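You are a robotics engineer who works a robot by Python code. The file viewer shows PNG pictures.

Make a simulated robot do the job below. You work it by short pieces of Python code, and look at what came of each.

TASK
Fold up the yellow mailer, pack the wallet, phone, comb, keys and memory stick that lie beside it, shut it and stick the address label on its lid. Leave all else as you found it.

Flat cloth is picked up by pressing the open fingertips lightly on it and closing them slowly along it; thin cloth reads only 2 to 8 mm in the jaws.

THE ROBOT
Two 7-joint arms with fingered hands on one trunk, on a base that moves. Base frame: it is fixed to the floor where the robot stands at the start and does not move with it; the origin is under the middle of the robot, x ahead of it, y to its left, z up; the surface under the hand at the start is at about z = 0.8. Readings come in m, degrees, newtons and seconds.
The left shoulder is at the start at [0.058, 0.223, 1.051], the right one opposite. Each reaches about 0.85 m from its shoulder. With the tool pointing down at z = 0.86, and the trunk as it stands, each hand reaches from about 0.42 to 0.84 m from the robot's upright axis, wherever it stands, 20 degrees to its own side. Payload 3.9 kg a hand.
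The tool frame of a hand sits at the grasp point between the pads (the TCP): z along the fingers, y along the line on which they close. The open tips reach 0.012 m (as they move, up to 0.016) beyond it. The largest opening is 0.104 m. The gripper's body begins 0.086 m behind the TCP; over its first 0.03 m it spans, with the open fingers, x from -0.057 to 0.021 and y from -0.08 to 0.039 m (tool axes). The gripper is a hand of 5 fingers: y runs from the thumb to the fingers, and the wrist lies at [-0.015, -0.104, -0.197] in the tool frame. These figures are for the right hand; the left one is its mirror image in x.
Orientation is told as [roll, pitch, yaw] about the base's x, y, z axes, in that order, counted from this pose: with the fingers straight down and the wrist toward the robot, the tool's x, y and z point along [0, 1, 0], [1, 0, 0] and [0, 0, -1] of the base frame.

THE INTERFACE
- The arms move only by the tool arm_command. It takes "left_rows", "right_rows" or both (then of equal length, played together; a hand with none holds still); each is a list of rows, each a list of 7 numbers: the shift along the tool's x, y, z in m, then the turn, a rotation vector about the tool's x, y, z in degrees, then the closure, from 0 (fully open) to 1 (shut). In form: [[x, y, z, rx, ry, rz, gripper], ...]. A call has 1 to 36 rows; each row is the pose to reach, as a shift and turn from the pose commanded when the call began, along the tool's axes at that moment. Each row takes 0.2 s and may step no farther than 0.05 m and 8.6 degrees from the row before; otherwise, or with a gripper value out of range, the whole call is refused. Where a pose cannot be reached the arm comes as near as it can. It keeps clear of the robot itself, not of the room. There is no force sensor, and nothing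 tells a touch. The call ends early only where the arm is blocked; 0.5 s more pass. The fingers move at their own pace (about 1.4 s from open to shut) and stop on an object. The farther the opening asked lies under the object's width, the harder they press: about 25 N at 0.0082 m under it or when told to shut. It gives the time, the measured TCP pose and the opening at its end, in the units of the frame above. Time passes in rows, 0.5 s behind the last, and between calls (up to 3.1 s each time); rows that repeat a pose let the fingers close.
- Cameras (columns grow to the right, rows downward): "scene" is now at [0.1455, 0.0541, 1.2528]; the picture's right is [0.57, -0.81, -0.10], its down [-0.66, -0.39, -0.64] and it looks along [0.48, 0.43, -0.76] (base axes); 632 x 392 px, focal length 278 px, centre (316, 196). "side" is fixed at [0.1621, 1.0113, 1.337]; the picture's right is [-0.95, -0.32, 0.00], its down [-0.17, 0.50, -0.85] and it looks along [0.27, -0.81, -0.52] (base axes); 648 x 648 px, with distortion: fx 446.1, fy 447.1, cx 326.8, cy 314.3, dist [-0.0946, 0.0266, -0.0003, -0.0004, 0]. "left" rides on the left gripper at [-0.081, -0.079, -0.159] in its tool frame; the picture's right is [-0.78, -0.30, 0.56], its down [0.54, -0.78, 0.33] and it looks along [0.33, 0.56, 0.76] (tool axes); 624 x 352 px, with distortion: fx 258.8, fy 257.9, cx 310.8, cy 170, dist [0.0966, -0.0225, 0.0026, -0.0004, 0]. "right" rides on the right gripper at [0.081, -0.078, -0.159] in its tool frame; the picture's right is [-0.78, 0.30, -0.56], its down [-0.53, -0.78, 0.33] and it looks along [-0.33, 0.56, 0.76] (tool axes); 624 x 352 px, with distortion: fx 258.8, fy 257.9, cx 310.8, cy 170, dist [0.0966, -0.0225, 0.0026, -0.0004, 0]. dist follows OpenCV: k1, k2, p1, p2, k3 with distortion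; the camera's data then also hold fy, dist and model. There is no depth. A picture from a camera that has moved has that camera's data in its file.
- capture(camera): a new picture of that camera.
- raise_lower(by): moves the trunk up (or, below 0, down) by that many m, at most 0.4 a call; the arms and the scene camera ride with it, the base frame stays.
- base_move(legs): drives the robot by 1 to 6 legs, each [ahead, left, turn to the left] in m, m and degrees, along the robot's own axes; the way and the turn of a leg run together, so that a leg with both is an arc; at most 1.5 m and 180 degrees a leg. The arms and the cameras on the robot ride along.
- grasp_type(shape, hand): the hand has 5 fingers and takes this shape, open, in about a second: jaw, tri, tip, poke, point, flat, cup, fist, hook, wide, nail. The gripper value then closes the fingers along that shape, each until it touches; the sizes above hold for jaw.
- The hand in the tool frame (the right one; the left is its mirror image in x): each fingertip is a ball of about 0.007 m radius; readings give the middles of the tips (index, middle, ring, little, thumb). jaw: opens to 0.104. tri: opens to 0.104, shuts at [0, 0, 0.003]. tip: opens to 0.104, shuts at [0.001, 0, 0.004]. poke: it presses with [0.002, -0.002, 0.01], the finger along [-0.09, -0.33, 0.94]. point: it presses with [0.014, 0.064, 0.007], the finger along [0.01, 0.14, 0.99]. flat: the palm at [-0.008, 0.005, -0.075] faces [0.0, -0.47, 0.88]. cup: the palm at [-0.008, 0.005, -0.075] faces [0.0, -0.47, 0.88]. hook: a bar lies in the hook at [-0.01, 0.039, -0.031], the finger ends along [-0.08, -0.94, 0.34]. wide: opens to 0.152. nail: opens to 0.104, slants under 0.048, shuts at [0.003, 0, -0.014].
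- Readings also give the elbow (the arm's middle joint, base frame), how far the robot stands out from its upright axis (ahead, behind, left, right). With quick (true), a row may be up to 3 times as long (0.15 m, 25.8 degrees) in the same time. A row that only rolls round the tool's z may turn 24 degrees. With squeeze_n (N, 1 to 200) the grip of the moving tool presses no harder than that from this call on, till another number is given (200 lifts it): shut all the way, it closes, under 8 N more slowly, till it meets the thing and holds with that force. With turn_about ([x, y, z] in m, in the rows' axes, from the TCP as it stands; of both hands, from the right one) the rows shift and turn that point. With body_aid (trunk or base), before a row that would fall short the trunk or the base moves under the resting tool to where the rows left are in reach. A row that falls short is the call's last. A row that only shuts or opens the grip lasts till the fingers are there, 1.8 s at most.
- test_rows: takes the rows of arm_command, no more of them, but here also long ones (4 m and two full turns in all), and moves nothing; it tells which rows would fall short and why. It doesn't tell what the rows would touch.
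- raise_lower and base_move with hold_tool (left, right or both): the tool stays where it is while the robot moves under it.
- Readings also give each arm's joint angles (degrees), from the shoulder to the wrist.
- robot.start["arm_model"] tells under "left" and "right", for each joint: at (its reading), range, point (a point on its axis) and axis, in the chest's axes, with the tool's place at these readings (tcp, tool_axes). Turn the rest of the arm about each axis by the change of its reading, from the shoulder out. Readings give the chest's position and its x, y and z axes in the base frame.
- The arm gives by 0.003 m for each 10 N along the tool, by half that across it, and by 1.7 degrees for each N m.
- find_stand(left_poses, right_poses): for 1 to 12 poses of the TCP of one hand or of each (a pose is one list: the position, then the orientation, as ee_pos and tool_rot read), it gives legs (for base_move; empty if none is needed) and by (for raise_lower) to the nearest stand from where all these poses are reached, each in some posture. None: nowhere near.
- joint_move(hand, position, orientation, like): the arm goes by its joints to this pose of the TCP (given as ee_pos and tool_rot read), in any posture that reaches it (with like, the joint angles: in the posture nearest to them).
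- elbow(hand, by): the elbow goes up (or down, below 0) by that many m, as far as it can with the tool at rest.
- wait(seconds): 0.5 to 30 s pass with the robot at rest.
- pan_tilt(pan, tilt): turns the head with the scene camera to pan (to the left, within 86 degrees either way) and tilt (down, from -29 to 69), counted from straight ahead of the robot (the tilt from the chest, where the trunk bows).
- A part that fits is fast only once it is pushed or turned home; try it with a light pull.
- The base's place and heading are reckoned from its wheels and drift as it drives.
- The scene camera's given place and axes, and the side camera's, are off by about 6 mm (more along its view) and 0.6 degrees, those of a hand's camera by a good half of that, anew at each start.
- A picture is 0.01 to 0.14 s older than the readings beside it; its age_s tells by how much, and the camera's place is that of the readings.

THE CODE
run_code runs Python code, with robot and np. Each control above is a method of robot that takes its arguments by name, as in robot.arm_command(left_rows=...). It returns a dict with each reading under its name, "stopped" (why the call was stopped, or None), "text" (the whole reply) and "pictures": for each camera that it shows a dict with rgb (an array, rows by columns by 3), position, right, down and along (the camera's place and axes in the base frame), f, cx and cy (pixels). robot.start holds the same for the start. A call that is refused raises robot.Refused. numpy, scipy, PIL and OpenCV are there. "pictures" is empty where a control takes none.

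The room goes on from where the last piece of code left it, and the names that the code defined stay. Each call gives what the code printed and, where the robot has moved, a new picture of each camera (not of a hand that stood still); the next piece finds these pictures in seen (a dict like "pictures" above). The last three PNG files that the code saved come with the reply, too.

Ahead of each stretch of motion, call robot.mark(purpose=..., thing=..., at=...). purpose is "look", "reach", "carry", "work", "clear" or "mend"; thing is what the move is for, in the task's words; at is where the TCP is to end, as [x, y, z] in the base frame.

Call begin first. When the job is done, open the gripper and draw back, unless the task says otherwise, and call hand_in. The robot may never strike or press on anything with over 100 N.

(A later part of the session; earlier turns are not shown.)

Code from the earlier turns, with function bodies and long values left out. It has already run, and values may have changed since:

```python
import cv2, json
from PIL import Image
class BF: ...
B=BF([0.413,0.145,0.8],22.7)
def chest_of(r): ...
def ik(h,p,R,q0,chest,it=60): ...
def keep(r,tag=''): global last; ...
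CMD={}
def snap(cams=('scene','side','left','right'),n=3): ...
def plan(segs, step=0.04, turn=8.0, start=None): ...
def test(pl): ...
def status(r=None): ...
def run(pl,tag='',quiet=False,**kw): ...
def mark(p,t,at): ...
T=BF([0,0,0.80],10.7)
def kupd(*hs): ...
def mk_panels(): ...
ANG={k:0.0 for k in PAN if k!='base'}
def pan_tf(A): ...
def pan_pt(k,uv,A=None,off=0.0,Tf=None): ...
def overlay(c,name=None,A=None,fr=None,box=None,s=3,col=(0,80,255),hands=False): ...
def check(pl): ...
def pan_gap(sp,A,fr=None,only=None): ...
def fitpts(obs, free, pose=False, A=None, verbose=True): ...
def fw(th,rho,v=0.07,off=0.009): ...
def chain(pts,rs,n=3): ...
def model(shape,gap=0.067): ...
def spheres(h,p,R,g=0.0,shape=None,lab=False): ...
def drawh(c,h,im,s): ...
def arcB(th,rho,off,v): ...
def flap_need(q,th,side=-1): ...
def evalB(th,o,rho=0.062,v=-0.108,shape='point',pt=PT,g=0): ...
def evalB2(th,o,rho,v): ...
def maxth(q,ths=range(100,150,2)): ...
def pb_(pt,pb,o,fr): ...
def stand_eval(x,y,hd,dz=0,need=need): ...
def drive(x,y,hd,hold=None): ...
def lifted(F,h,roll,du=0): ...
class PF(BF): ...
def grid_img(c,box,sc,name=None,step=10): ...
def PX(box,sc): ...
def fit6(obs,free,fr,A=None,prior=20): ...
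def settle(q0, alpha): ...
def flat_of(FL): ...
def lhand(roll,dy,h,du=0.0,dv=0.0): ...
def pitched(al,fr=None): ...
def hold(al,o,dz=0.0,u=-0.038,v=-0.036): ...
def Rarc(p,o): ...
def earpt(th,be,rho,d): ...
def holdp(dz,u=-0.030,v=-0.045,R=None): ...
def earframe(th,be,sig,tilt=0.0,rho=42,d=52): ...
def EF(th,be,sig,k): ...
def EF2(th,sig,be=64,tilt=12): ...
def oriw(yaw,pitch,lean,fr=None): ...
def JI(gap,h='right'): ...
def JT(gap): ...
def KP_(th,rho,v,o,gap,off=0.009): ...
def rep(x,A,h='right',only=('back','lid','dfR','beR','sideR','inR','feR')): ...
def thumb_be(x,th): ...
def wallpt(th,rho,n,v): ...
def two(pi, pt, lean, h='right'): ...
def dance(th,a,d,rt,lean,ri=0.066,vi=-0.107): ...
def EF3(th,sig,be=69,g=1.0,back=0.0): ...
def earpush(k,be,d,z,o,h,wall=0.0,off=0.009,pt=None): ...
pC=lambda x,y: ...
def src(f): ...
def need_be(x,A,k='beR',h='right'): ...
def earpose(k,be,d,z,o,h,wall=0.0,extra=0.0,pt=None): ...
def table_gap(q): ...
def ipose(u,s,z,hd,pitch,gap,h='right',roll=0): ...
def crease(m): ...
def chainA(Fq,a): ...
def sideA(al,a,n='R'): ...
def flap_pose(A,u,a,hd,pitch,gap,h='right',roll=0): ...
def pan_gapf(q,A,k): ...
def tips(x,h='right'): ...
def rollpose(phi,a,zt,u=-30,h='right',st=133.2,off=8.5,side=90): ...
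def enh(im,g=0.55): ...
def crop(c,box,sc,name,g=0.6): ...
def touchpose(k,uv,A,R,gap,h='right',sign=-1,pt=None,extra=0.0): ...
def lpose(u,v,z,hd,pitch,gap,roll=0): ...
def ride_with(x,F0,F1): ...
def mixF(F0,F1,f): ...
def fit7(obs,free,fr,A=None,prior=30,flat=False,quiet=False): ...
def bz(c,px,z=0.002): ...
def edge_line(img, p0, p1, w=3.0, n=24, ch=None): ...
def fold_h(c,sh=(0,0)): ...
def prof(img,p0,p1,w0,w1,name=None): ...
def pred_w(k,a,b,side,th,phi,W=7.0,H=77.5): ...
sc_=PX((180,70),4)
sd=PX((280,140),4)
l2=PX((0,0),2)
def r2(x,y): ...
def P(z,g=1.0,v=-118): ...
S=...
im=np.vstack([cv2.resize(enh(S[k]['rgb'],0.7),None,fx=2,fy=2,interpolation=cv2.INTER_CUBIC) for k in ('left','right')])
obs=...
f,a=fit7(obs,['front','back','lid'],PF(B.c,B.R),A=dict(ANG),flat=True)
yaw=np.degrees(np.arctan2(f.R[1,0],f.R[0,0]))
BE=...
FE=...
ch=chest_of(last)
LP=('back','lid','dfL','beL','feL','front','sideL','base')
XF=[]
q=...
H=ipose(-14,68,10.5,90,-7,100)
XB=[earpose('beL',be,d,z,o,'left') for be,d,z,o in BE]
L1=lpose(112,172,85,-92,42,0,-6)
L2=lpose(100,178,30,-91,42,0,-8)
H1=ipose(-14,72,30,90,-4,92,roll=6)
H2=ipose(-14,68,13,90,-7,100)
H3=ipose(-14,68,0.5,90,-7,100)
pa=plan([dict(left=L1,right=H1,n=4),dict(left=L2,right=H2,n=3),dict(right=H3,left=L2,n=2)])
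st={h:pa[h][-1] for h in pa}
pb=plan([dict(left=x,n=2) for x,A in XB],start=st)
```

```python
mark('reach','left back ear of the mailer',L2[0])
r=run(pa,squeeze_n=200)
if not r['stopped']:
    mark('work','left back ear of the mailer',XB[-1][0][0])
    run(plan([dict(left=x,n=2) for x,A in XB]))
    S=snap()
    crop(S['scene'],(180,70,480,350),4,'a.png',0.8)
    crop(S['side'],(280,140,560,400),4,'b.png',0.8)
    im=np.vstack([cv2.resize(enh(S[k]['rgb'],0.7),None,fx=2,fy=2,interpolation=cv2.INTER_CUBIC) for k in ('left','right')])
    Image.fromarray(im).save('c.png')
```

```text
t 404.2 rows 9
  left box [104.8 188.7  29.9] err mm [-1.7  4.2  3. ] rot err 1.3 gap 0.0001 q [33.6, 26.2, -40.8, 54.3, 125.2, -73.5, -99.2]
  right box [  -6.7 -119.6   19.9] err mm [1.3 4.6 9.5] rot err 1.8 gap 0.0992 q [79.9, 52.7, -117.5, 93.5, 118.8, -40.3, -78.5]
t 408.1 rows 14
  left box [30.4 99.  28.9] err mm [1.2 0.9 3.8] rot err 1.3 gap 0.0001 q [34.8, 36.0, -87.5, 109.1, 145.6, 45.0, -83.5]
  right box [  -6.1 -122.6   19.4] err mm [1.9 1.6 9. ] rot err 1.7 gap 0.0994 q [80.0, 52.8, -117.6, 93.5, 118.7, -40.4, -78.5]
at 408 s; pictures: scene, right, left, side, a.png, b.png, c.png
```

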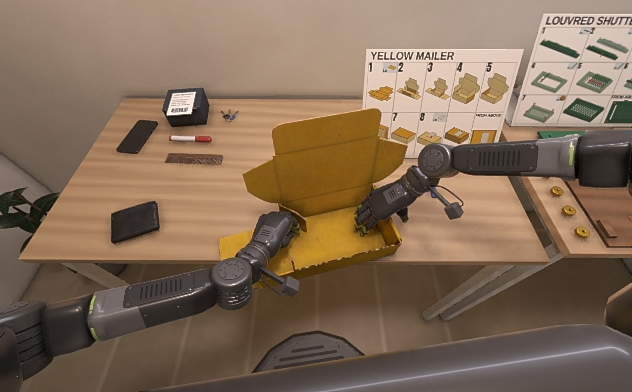

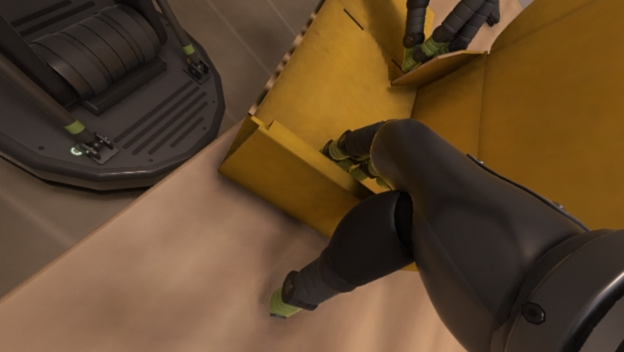

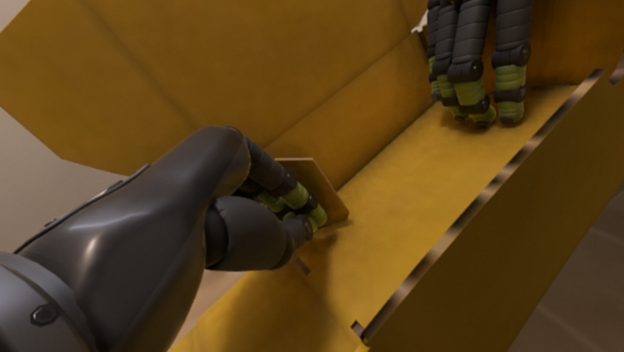

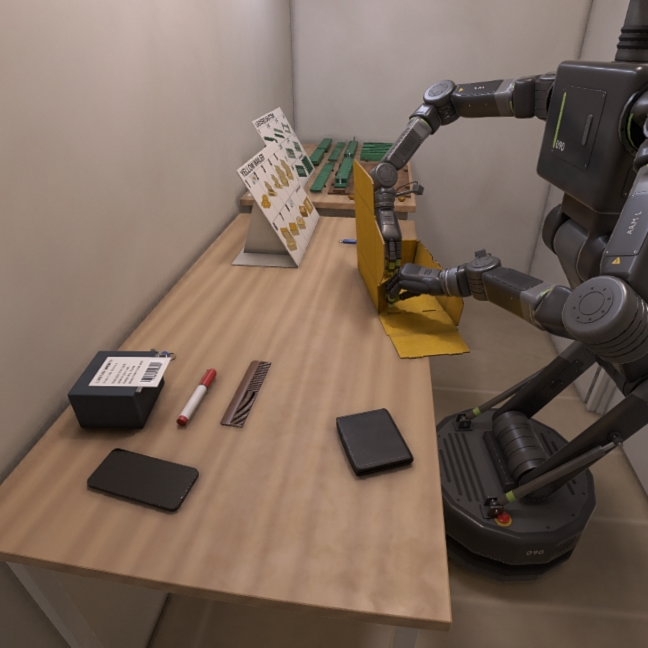

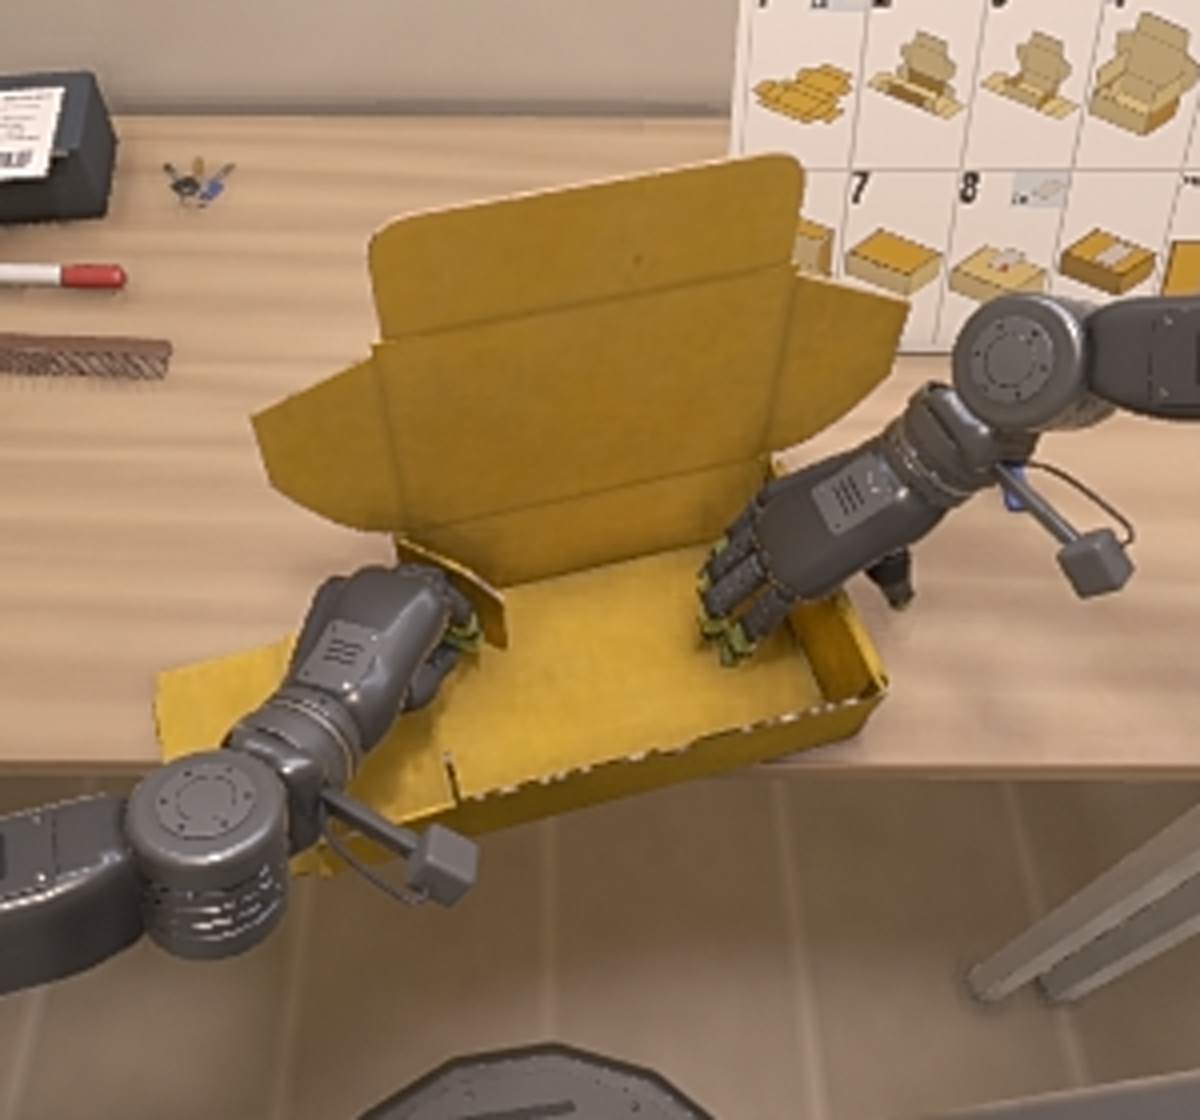

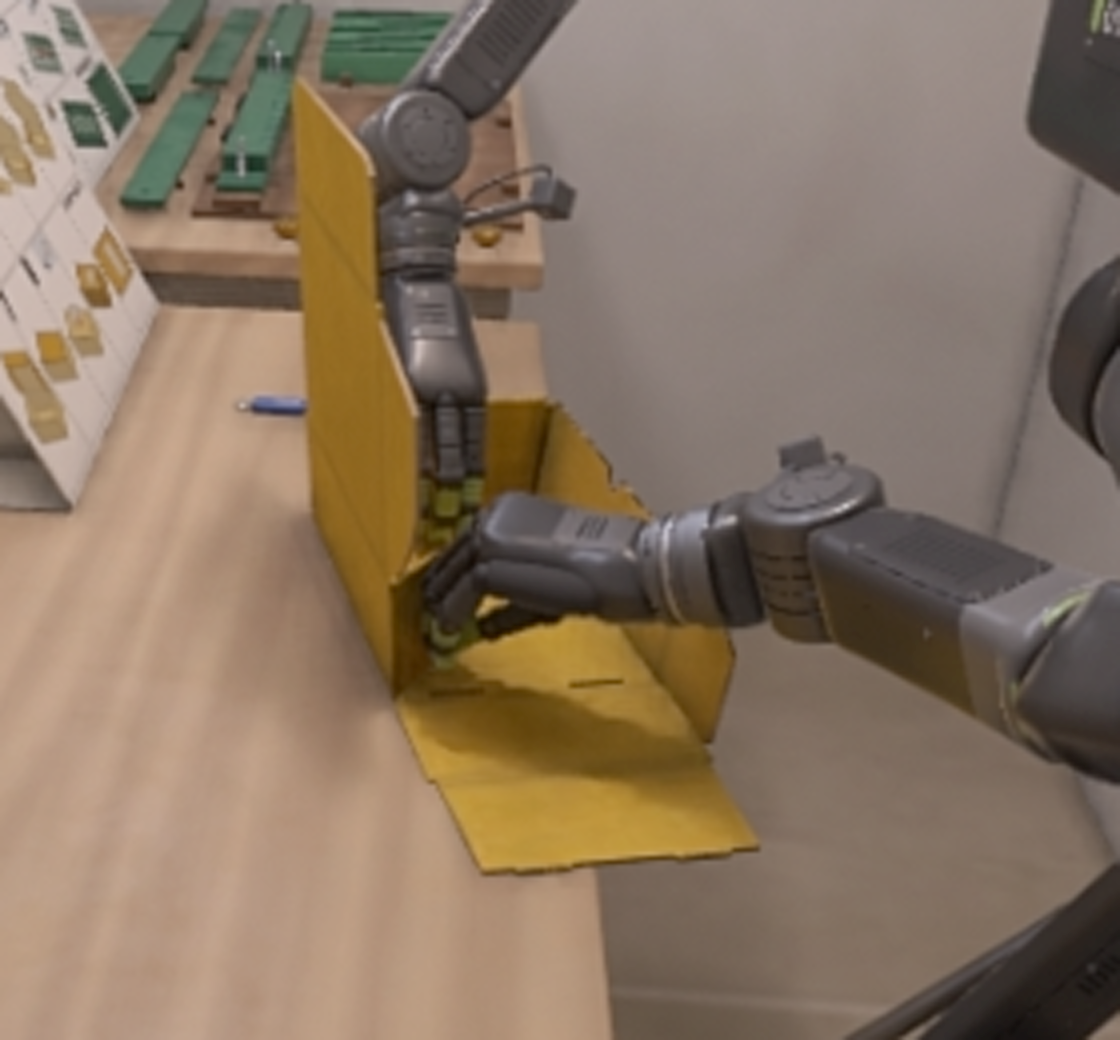

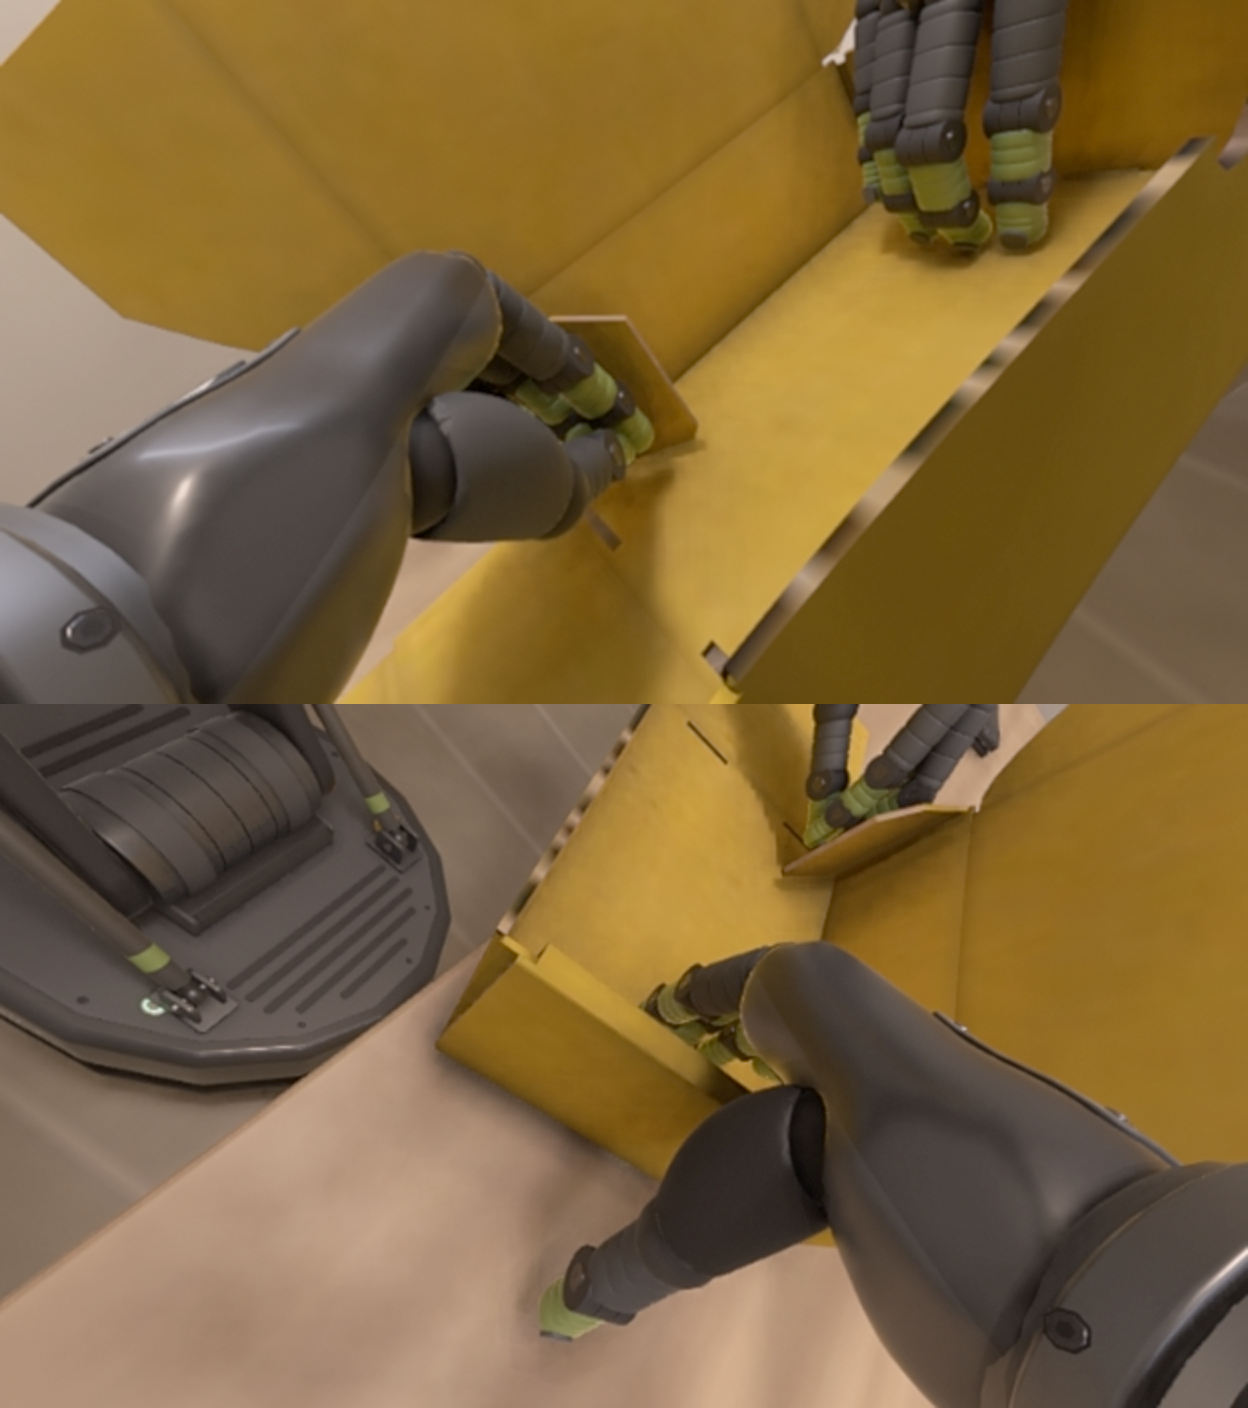

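```python
obs=[(S['scene'],'inL',(72.7,286),sc_(158,675)),
(S['side'],'inL',(72.7,286),sd(483,871)),(S['side'],'inL',(-72.7,286),sd(760,849)),(S['side'],'base',(79,124),sd(394,697)),
(S['scene'],'lid',(309,113),sc_(381,344)),(S['scene'],'lid',(309,-113),sc_(797,264)),
(S['scene'],'back',(157,113),sc_(406,534)),
(S['scene'],'front',(-156,122.5),sc_(460,800)),(S['scene'],'front',(-156,-122.5),sc_(886,693)),
(S['scene'],'base',(-79,-124),sc_(862,732),-1),
(S['right'],'base',(-79,-124),r2(438,1046),-1),
(S['right'],'base',(-28,119.3),r2(726,762)),(S['right'],'base',(-58,119.3),r2(689,722)),
(S['scene'],'beL',(83,197),sc_(505,647)),(S['scene'],'beL',(137,197),sc_(503,600)),
(S['right'],'beL',(83,197),r2(783,873)),(S['right'],'beL',(137,197),r2(876,816)),(S['right'],'beL',(154,122),r2(972,811)),
(S['left'],'beL',(137,197),l2(626,318)),(S['left'],'beL',(83,197),l2(696,433)),
]
f,a=fit7(obs,['front','back','lid','beL'],PF(B.c,B.R),A=dict(ANG,beL=132),flat=True)
print(B.b(f.c)*1000)
ANG['beL']=92
back=[XB[i][0] for i in (5,4)]
M1=lpose(5,165,32,-50,33,0,-3);M2=lpose(-30,215,45,-48,30,0,0);M3=lpose(-100,232,45,-46,27,0,0);M4=lpose(-135,190,27,-45,25,0,0)
pr=plan([dict(left=back[0],n=1),dict(left=back[1],n=1),dict(left=M1),dict(left=M2),dict(left=M3),dict(left=M4),dict(left=lpose(-136,158,24,-45,25,0,0))])
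for i,x in enumerate(pr['left']): print(i,tips(x,'left')[0],rep(x,ANG,'left',('beL','feL','front','sideL','inL','dfL')),table_gap(spheres('left',*x)))
pf=plan([dict(left=x,n=2) for x,A in XF],start={'left':pr['left'][-1],'right':CMD['right']})
t=test({'left':pr['left']+pf['left']})
print([ (j['range']) for j in robot.start['arm_model']['left']['joints']] if 'joints' in robot.start['arm_model']['left'] else robot.start['arm_model']['left'].keys())
```

```text
T [320.5638 -59.7398   2.2638] rpy [ 0.1 -0.  26. ] {'front': '84.0±1.4', 'back': '84.3±0.7', 'lid': '1.9±1.2', 'beL': '136.6±0.8'} res [0.6 1.5 1.5 0.1 1.9 0.9 1.1 1.8 0.3 3.  1.3 0.7 0.7 0.3 0.4 1.  2.3 0.4 2.1 1.4]
[2.0198 1.5048 2.2638]
0 [ 26. 101.  28.] low 11 thumb | front 54th feL 24fl beL -9fi dfL 23fi sideL 12th inL 65fi 11
1 [ 25. 111.  28.] low 12 thumb | front 61th feL 32fl beL -6fi dfL 24fi sideL 10th inL 59fi 12
2 [ 23. 121.  29.] low 12 thumb | front 70th feL 40pa beL -8in dfL 26fi sideL 11th inL 52th 12
3 [ 14. 143.  30.] low 14 thumb | front 82th feL 45th beL 14in dfL 40fi sideL 13th inL 38th 14
4 [  5. 165.  32.] low 16 thumb | front 88in feL 45th beL 36in dfL 55fi sideL 14th inL 25th 16
5 [-13. 190.  39.] low 23 thumb | front 88in feL 44th beL 63in dfL 79fi sideL 21th inL 22th 24
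6 [-30. 215.  45.] low 30 thumb | front 96in feL 47in beL 92in dfL 104fi sideL 37th inL 28th 39
7 [-65. 223.  45.] low 30 thumb | front 90in feL 23in beL 115in dfL 137fi sideL 41in inL 29th 58
8 [-100.  232.   45.] low 31 thumb | front 96in feL 28in beL 142in dfL 171fi sideL 49in inL 37fi 87
9 [-117.  211.   36.] low 22 thumb | front 77in feL 20fi beL 137fi dfL 178fi sideL 39fi inL 34fi 93
10 [-135.  190.   27.] low 13 thumb | front 66in feL 18fi beL 135fi dfL 188fi sideL 37fi inL 38fi 101
11 [-136.  158.   24.] low 10 thumb | front 44fi feL 10fi beL 119fi dfL 182fi sideL 34fi inL 43fi 93
TEST 26 every row is in reach
left fingertips at the last pose, as now bent (base frame): [[0.26, 0.065, 0.826], [0.276, 0.07, 0.824], [0.29, 0.076, 0.823], [0.304, 0.088, 0.831], [0.266, 0.071, 0.827]]
dict_keys(['at', 'range', 'point', 'axis', 'slides', 'tcp', 'tool_axes'])
at 408 s; pictures: scene, side
```

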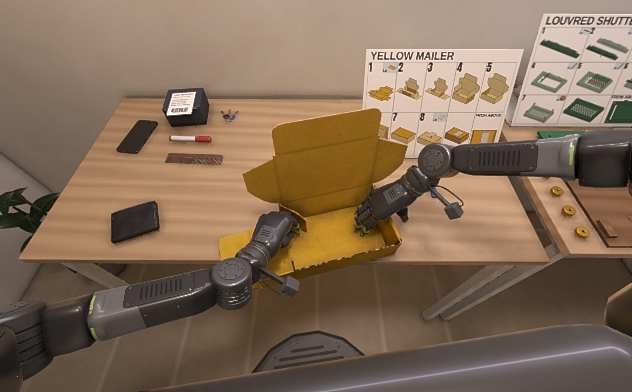

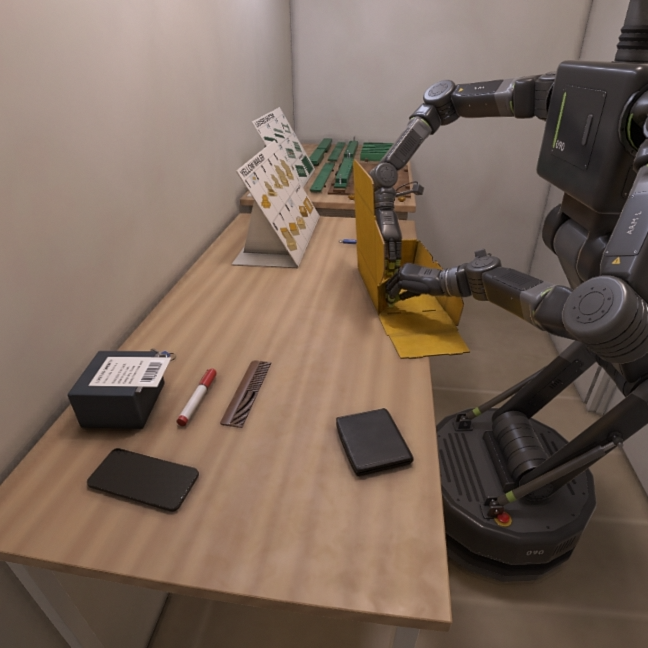

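```python
B.set([f.c[0],f.c[1],T.c[2]],26.0);ANG.update(front=85.5,back=85.5)
def trial(FE):
    X=[earpose('feL',be,d,z,o,'left') for be,d,z,o in FE]
    for (x,A),fe in zip(X,FE): print(fe[0],tips(x,'left')[0],rep(x,A,'left',('beL','front','base')),need_be(x,A,'beL','left'))
    return X
XF=trial([(0,.034,.026,(-45,25,0)),(25,.040,.026,(-50,27,0)),(50,.048,.026,(-56,30,0)),(75,.052,.026,(-64,33,0)),(100,.054,.026,(-72,35,-4)),(118,.056,.024,(-82,35,-8)),(133,.058,.022,(-90,35,-12))])
print()
XF2=trial([(100,.05,.026,(-66,35,-4)),(118,.052,.024,(-74,35,-8)),(133,.055,.022,(-82,35,-12))])
```

```text
0 [-126.  156.   23.] low 9 thumb | base 52fi front 36in beL 109fi None
25 [-92. 171.  26.] low 11 thumb | base 47in front 33in beL 89fi None
50 [-56. 166.  29.] low 14 thumb | base 42in front 40in beL 62fi None
75 [-35. 148.  30.] low 14 thumb | base 30in front 45in beL 35fi None
100 [-27. 122.  31.] low 14 thumb | base 16th front 46in beL 4fi (np.float64(89.5), np.str_('fing'), np.float64(77.0), np.float64(60.0))
118 [-28. 104.  29.] low 12 thumb | base 10th front 45in beL -6fi (np.float64(109.0), np.str_('fing'), np.float64(75.0), np.float64(56.0))
133 [-33.  89.  26.] low 9 thumb | base 8th front 39in beL 4pa (np.float64(127.0), np.str_('fing'), np.float64(65.0), np.float64(62.0))

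100 [-31. 122.  31.] low 14 thumb | base 16th front 42in beL 9fi (np.float64(84.0), np.str_('fing'), np.float64(83.0), np.float64(59.0))
118 [-32. 106.  29.] low 12 thumb | base 10th front 41th beL -4fi (np.float64(102.5), np.str_('fing'), np.float64(78.0), np.float64(55.0))
133 [-35.  91.  26.] low 9 thumb | base 7th front 37in beL 0fi (np.float64(117.5), np.str_('fing'), np.float64(64.0), np.float64(61.0))
at 408 s; pictures: none, as the robot has not moved
```

```python
XF=XF[:4]+XF2
M2=lpose(-30,212,42,-48,30,0,0);M3=lpose(-98,226,40,-46,27,0,0);M4=lpose(-133,185,27,-45,25,0,0)
pr=plan([dict(left=back[0],n=1),dict(left=back[1],n=1),dict(left=M1),dict(left=M2),dict(left=M3),dict(left=M4),dict(left=lpose(-132,160,24,-45,25,0,0))])
print([pan_gap(spheres('left',*x),ANG,only=['feL'])['feL'][0] for x in pr['left']])
pf=plan([dict(left=x,n=2) for x,A in XF[1:]],start={'left':pr['left'][-1],'right':CMD['right']})
t=test({'left':pr['left']+pf['left']})
if 'short' not in t['text']:
    mark('reach','left front ear of the mailer',pr['left'][-1][0]);r=run(pr)
    if not r['stopped']:
        mark('work','left front ear of the mailer',XF[-1][0][0])
        run(plan([dict(left=x,n=2) for x,A in XF[1:]]))
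        S=snap()
        crop(S['scene'],(180,70,480,350),4,'a.png',0.8)
        crop(S['side'],(280,140,560,400),4,'b.png',0.8)
        im=np.vstack([cv2.resize(enh(S[k]['rgb'],0.7),None,fx=2,fy=2,interpolation=cv2.INTER_CUBIC) for k in ('left','right')])
        Image.fromarray(im).save('c.png')
```

```text
[23, 30, 38, 44, 43, 42, 45, 20, 20, 14, 14, 7]
TEST 24 every row is in reach
left fingertips at the last pose, as now bent (base frame): [[0.256, 0.07, 0.826], [0.271, 0.079, 0.824], [0.283, 0.087, 0.823], [0.296, 0.101, 0.831], [0.261, 0.077, 0.826]]
t 411.8 rows 12
  left box [-134.2  170.8   26.3] err mm [-1.1  1.2  2.5] rot err 1.1 gap 0.0001 q [21.1, 49.5, -96.6, 129.8, 133.0, 53.9, -97.5]
  right box [  -8.5 -124.    19.2] err mm [1.7 1.7 8.8] rot err 1.8 gap 0.0988 q [80.0, 52.8, -117.7, 93.5, 118.6, -40.3, -78.4]
t 415.4 rows 12
  left box [-26.4  98.6  24.1] err mm [ 3.5 -0.3  0.5] rot err 1.2 gap 0.0001 q [26.9, 37.1, -63.9, 93.3, 121.5, -31.8, -79.6]
  right box [  -8.  -118.    19.4] err mm [2.2 7.7 9. ] rot err 2.0 gap 0.0995 q [79.9, 52.5, -117.6, 93.7, 118.7, -40.1, -78.3]
at 415 s; pictures: scene, right, left, side, a.png, b.png, c.png
```

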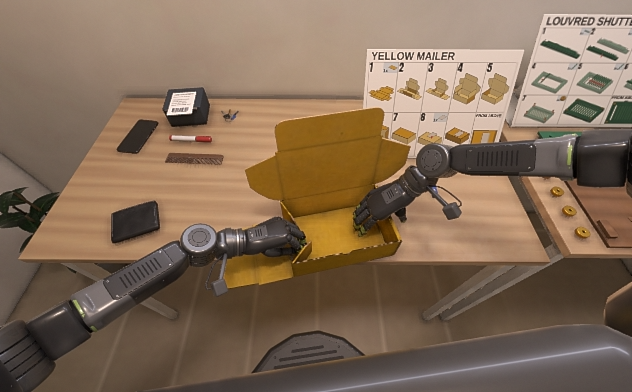

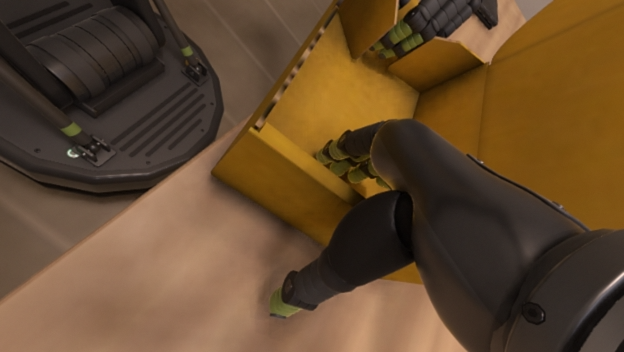

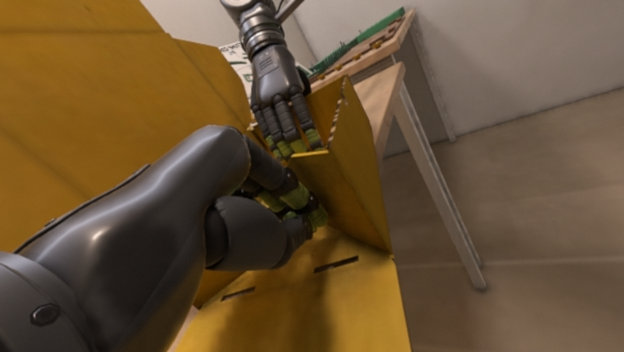

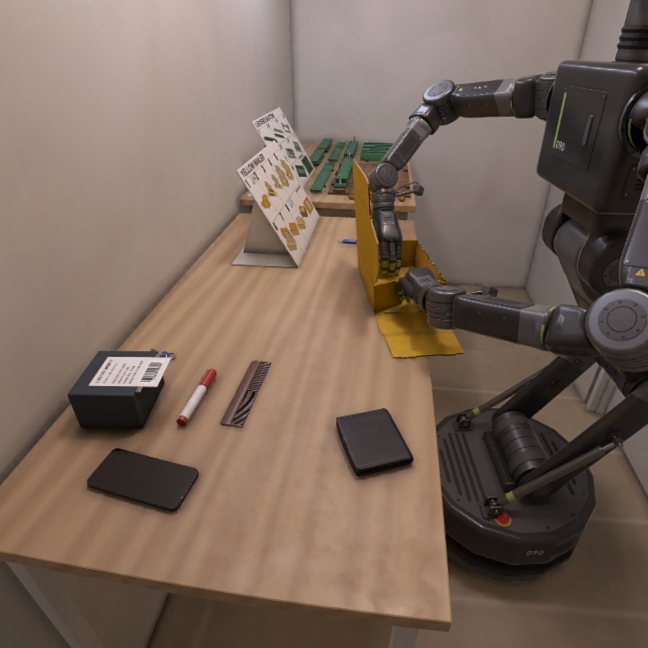

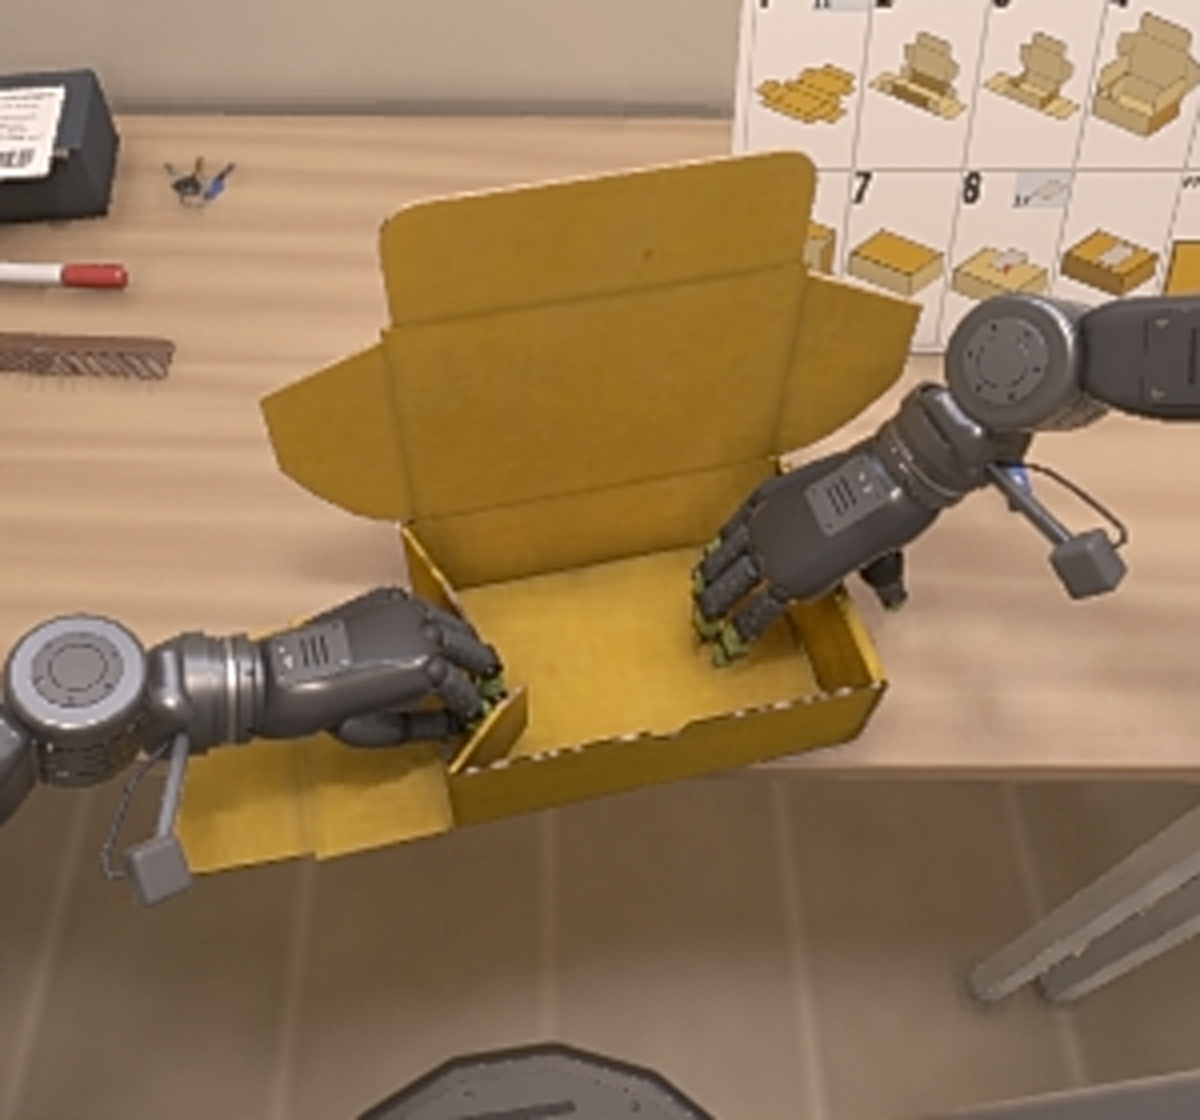

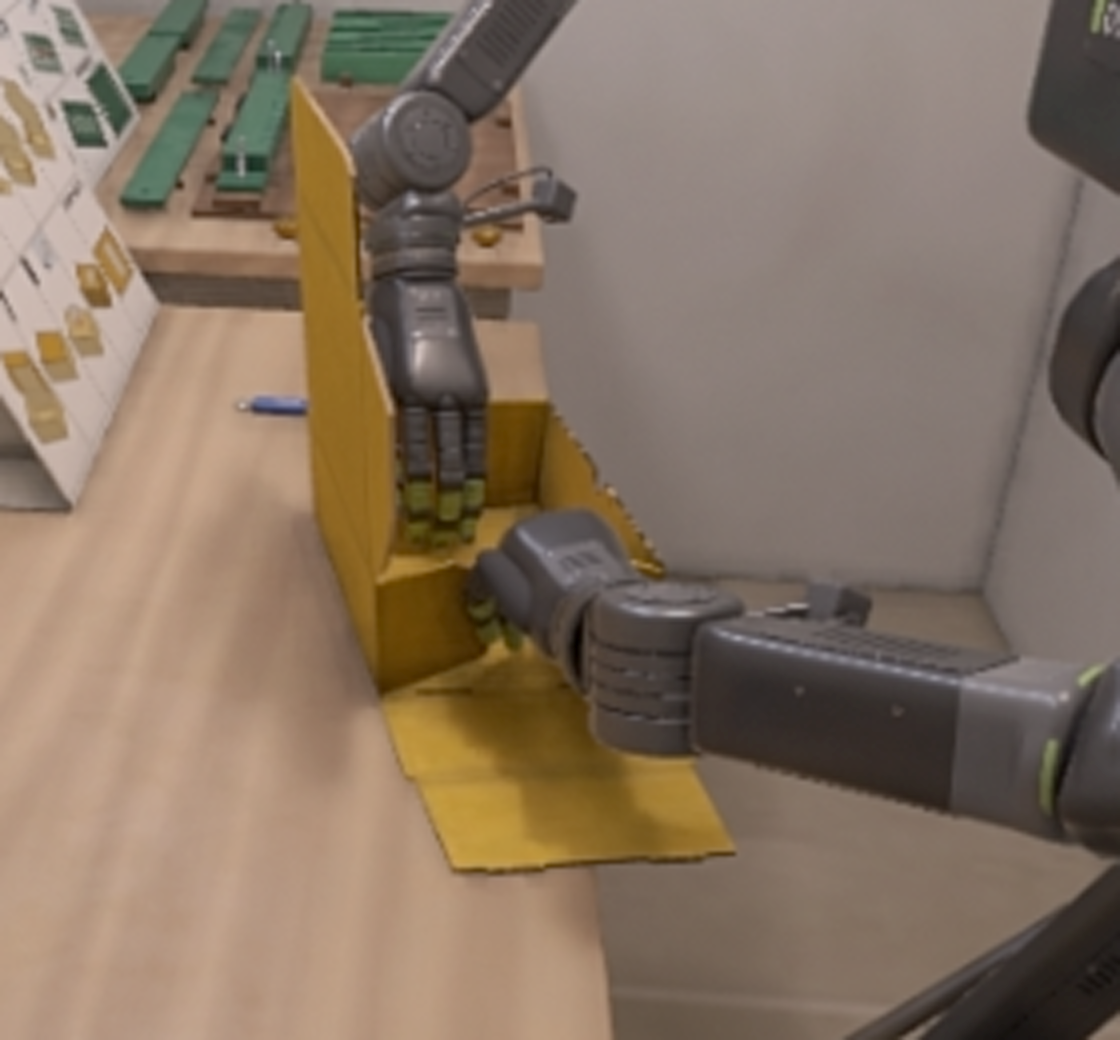

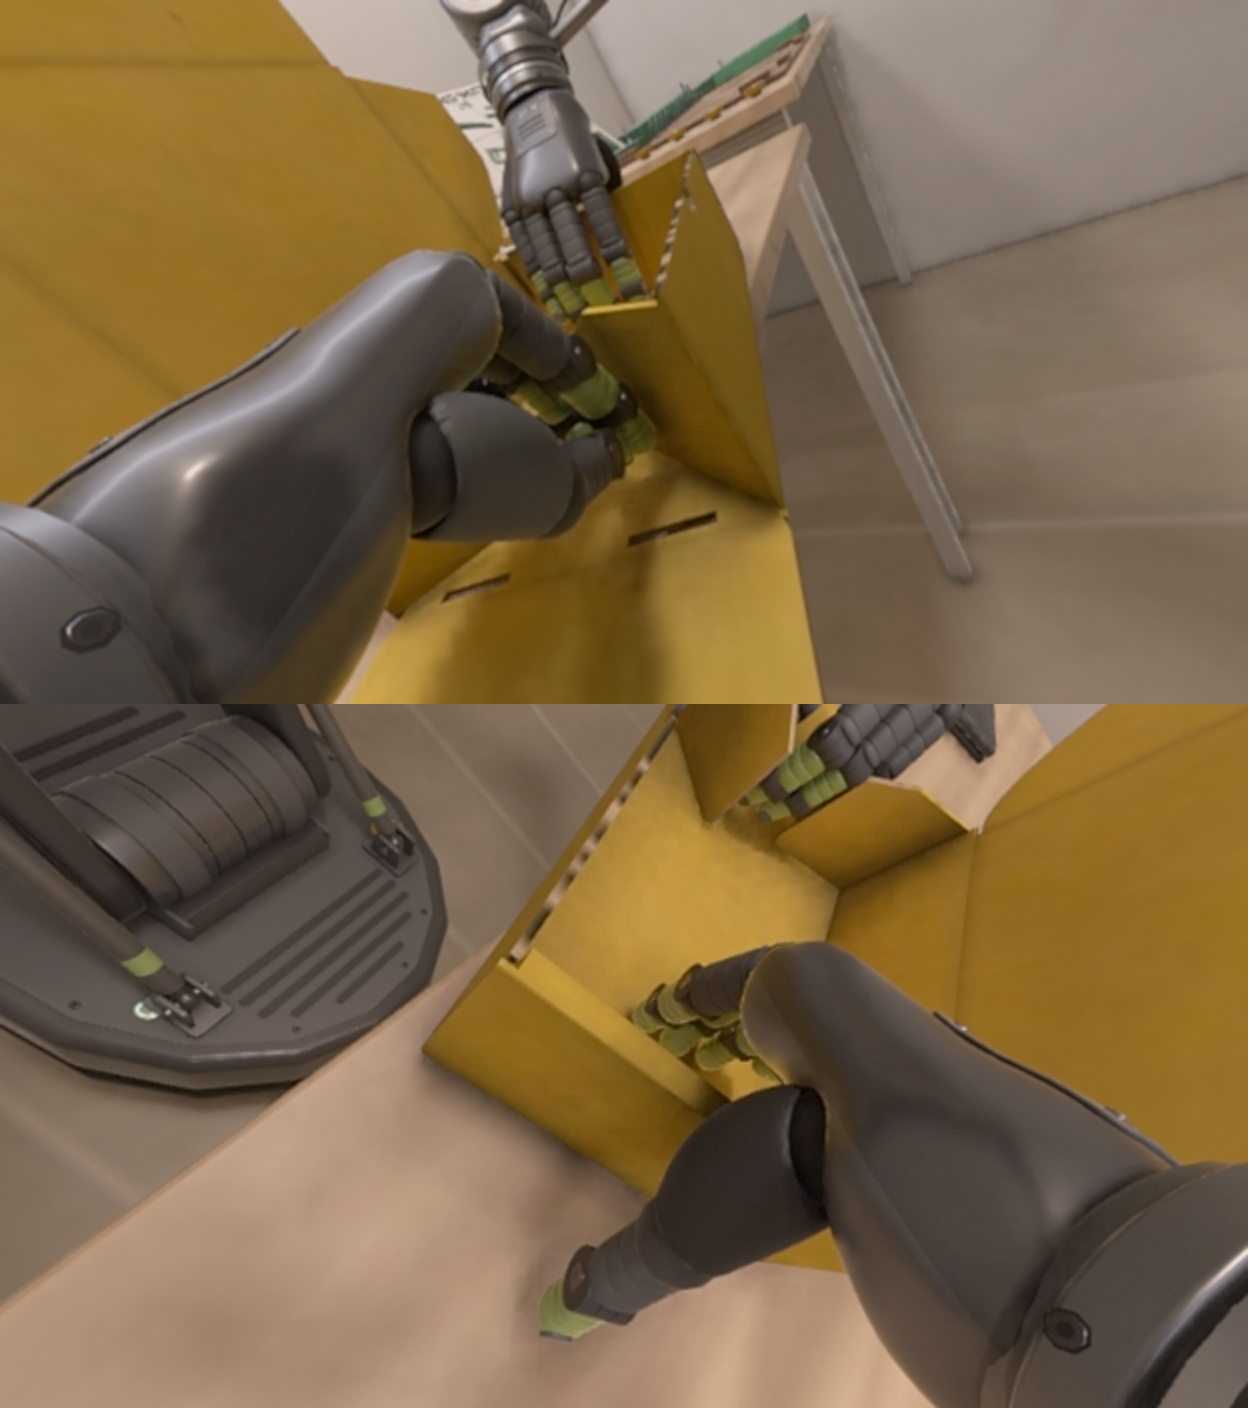

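```python
obs=[(S['side'],'inL',(72.7,286),sd(453,869)),(S['side'],'inL',(-72.7,286),sd(734,853)),(S['side'],'base',(79,124),sd(380,694)),
(S['scene'],'lid',(309,113),sc_(393,328)),(S['scene'],'lid',(309,-113),sc_(806,261)),
(S['scene'],'back',(157,113),sc_(412,520)),(S['scene'],'sideL',(-79.5,202.5),sc_(318,860)),(S['scene'],'base',(-79,124),sc_(452,829),-1),
(S['scene'],'front',(-156,122.5),sc_(452,773)),(S['scene'],'front',(-156,-122.5),sc_(884,683)),
(S['scene'],'base',(-79,-124),sc_(860,733),-1),
(S['right'],'base',(-79,-124),r2(424,1049),-1),(S['right'],'base',(79,122),r2(838,890),1),
(S['scene'],'feL',(-83,197),sc_(527,727)),(S['scene'],'feL',(-137,197),sc_(525,687)),
(S['right'],'feL',(-83,197),r2(708,822)),(S['right'],'feL',(-137,197),r2(792,752)),
(S['right'],'beL',(83,197),r2(776,843)),(S['right'],'beL',(137,197),r2(872,779)),(S['right'],'beL',(154,122),r2(973,830)),
]
f,a=fit7(obs,['front','back','lid','beL','feL'],PF(B.c,B.R),A=dict(ANG,beL=110,feL=135,front=90),flat=True)
print(B.b(f.c)*1000)
overlay(S['left'],'a.png',A=a,fr=f,s=2)
overlay(S['scene'],'b.png',A=a,fr=f,box=(180,70,480,350),s=4);
```

```text
T [322.305  -59.7783   1.4578] rpy [ 0.  0. 24.] {'front': '90.7±0.7', 'back': '83.0±0.8', 'lid': '1.6±1.4', 'beL': '114.2±2.0', 'feL': '134.7±1.1'} res [0.9 0.9 0.5 2.9 1.3 0.4 0.2 0.3 1.5 1.3 2.5 0.6 1.4 0.9 0.7 0.7 1.8 2.4 1.5 1. ]
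[ 1.6693 -0.4966  1.4578]
at 415 s; pictures: a.png, b.png
```

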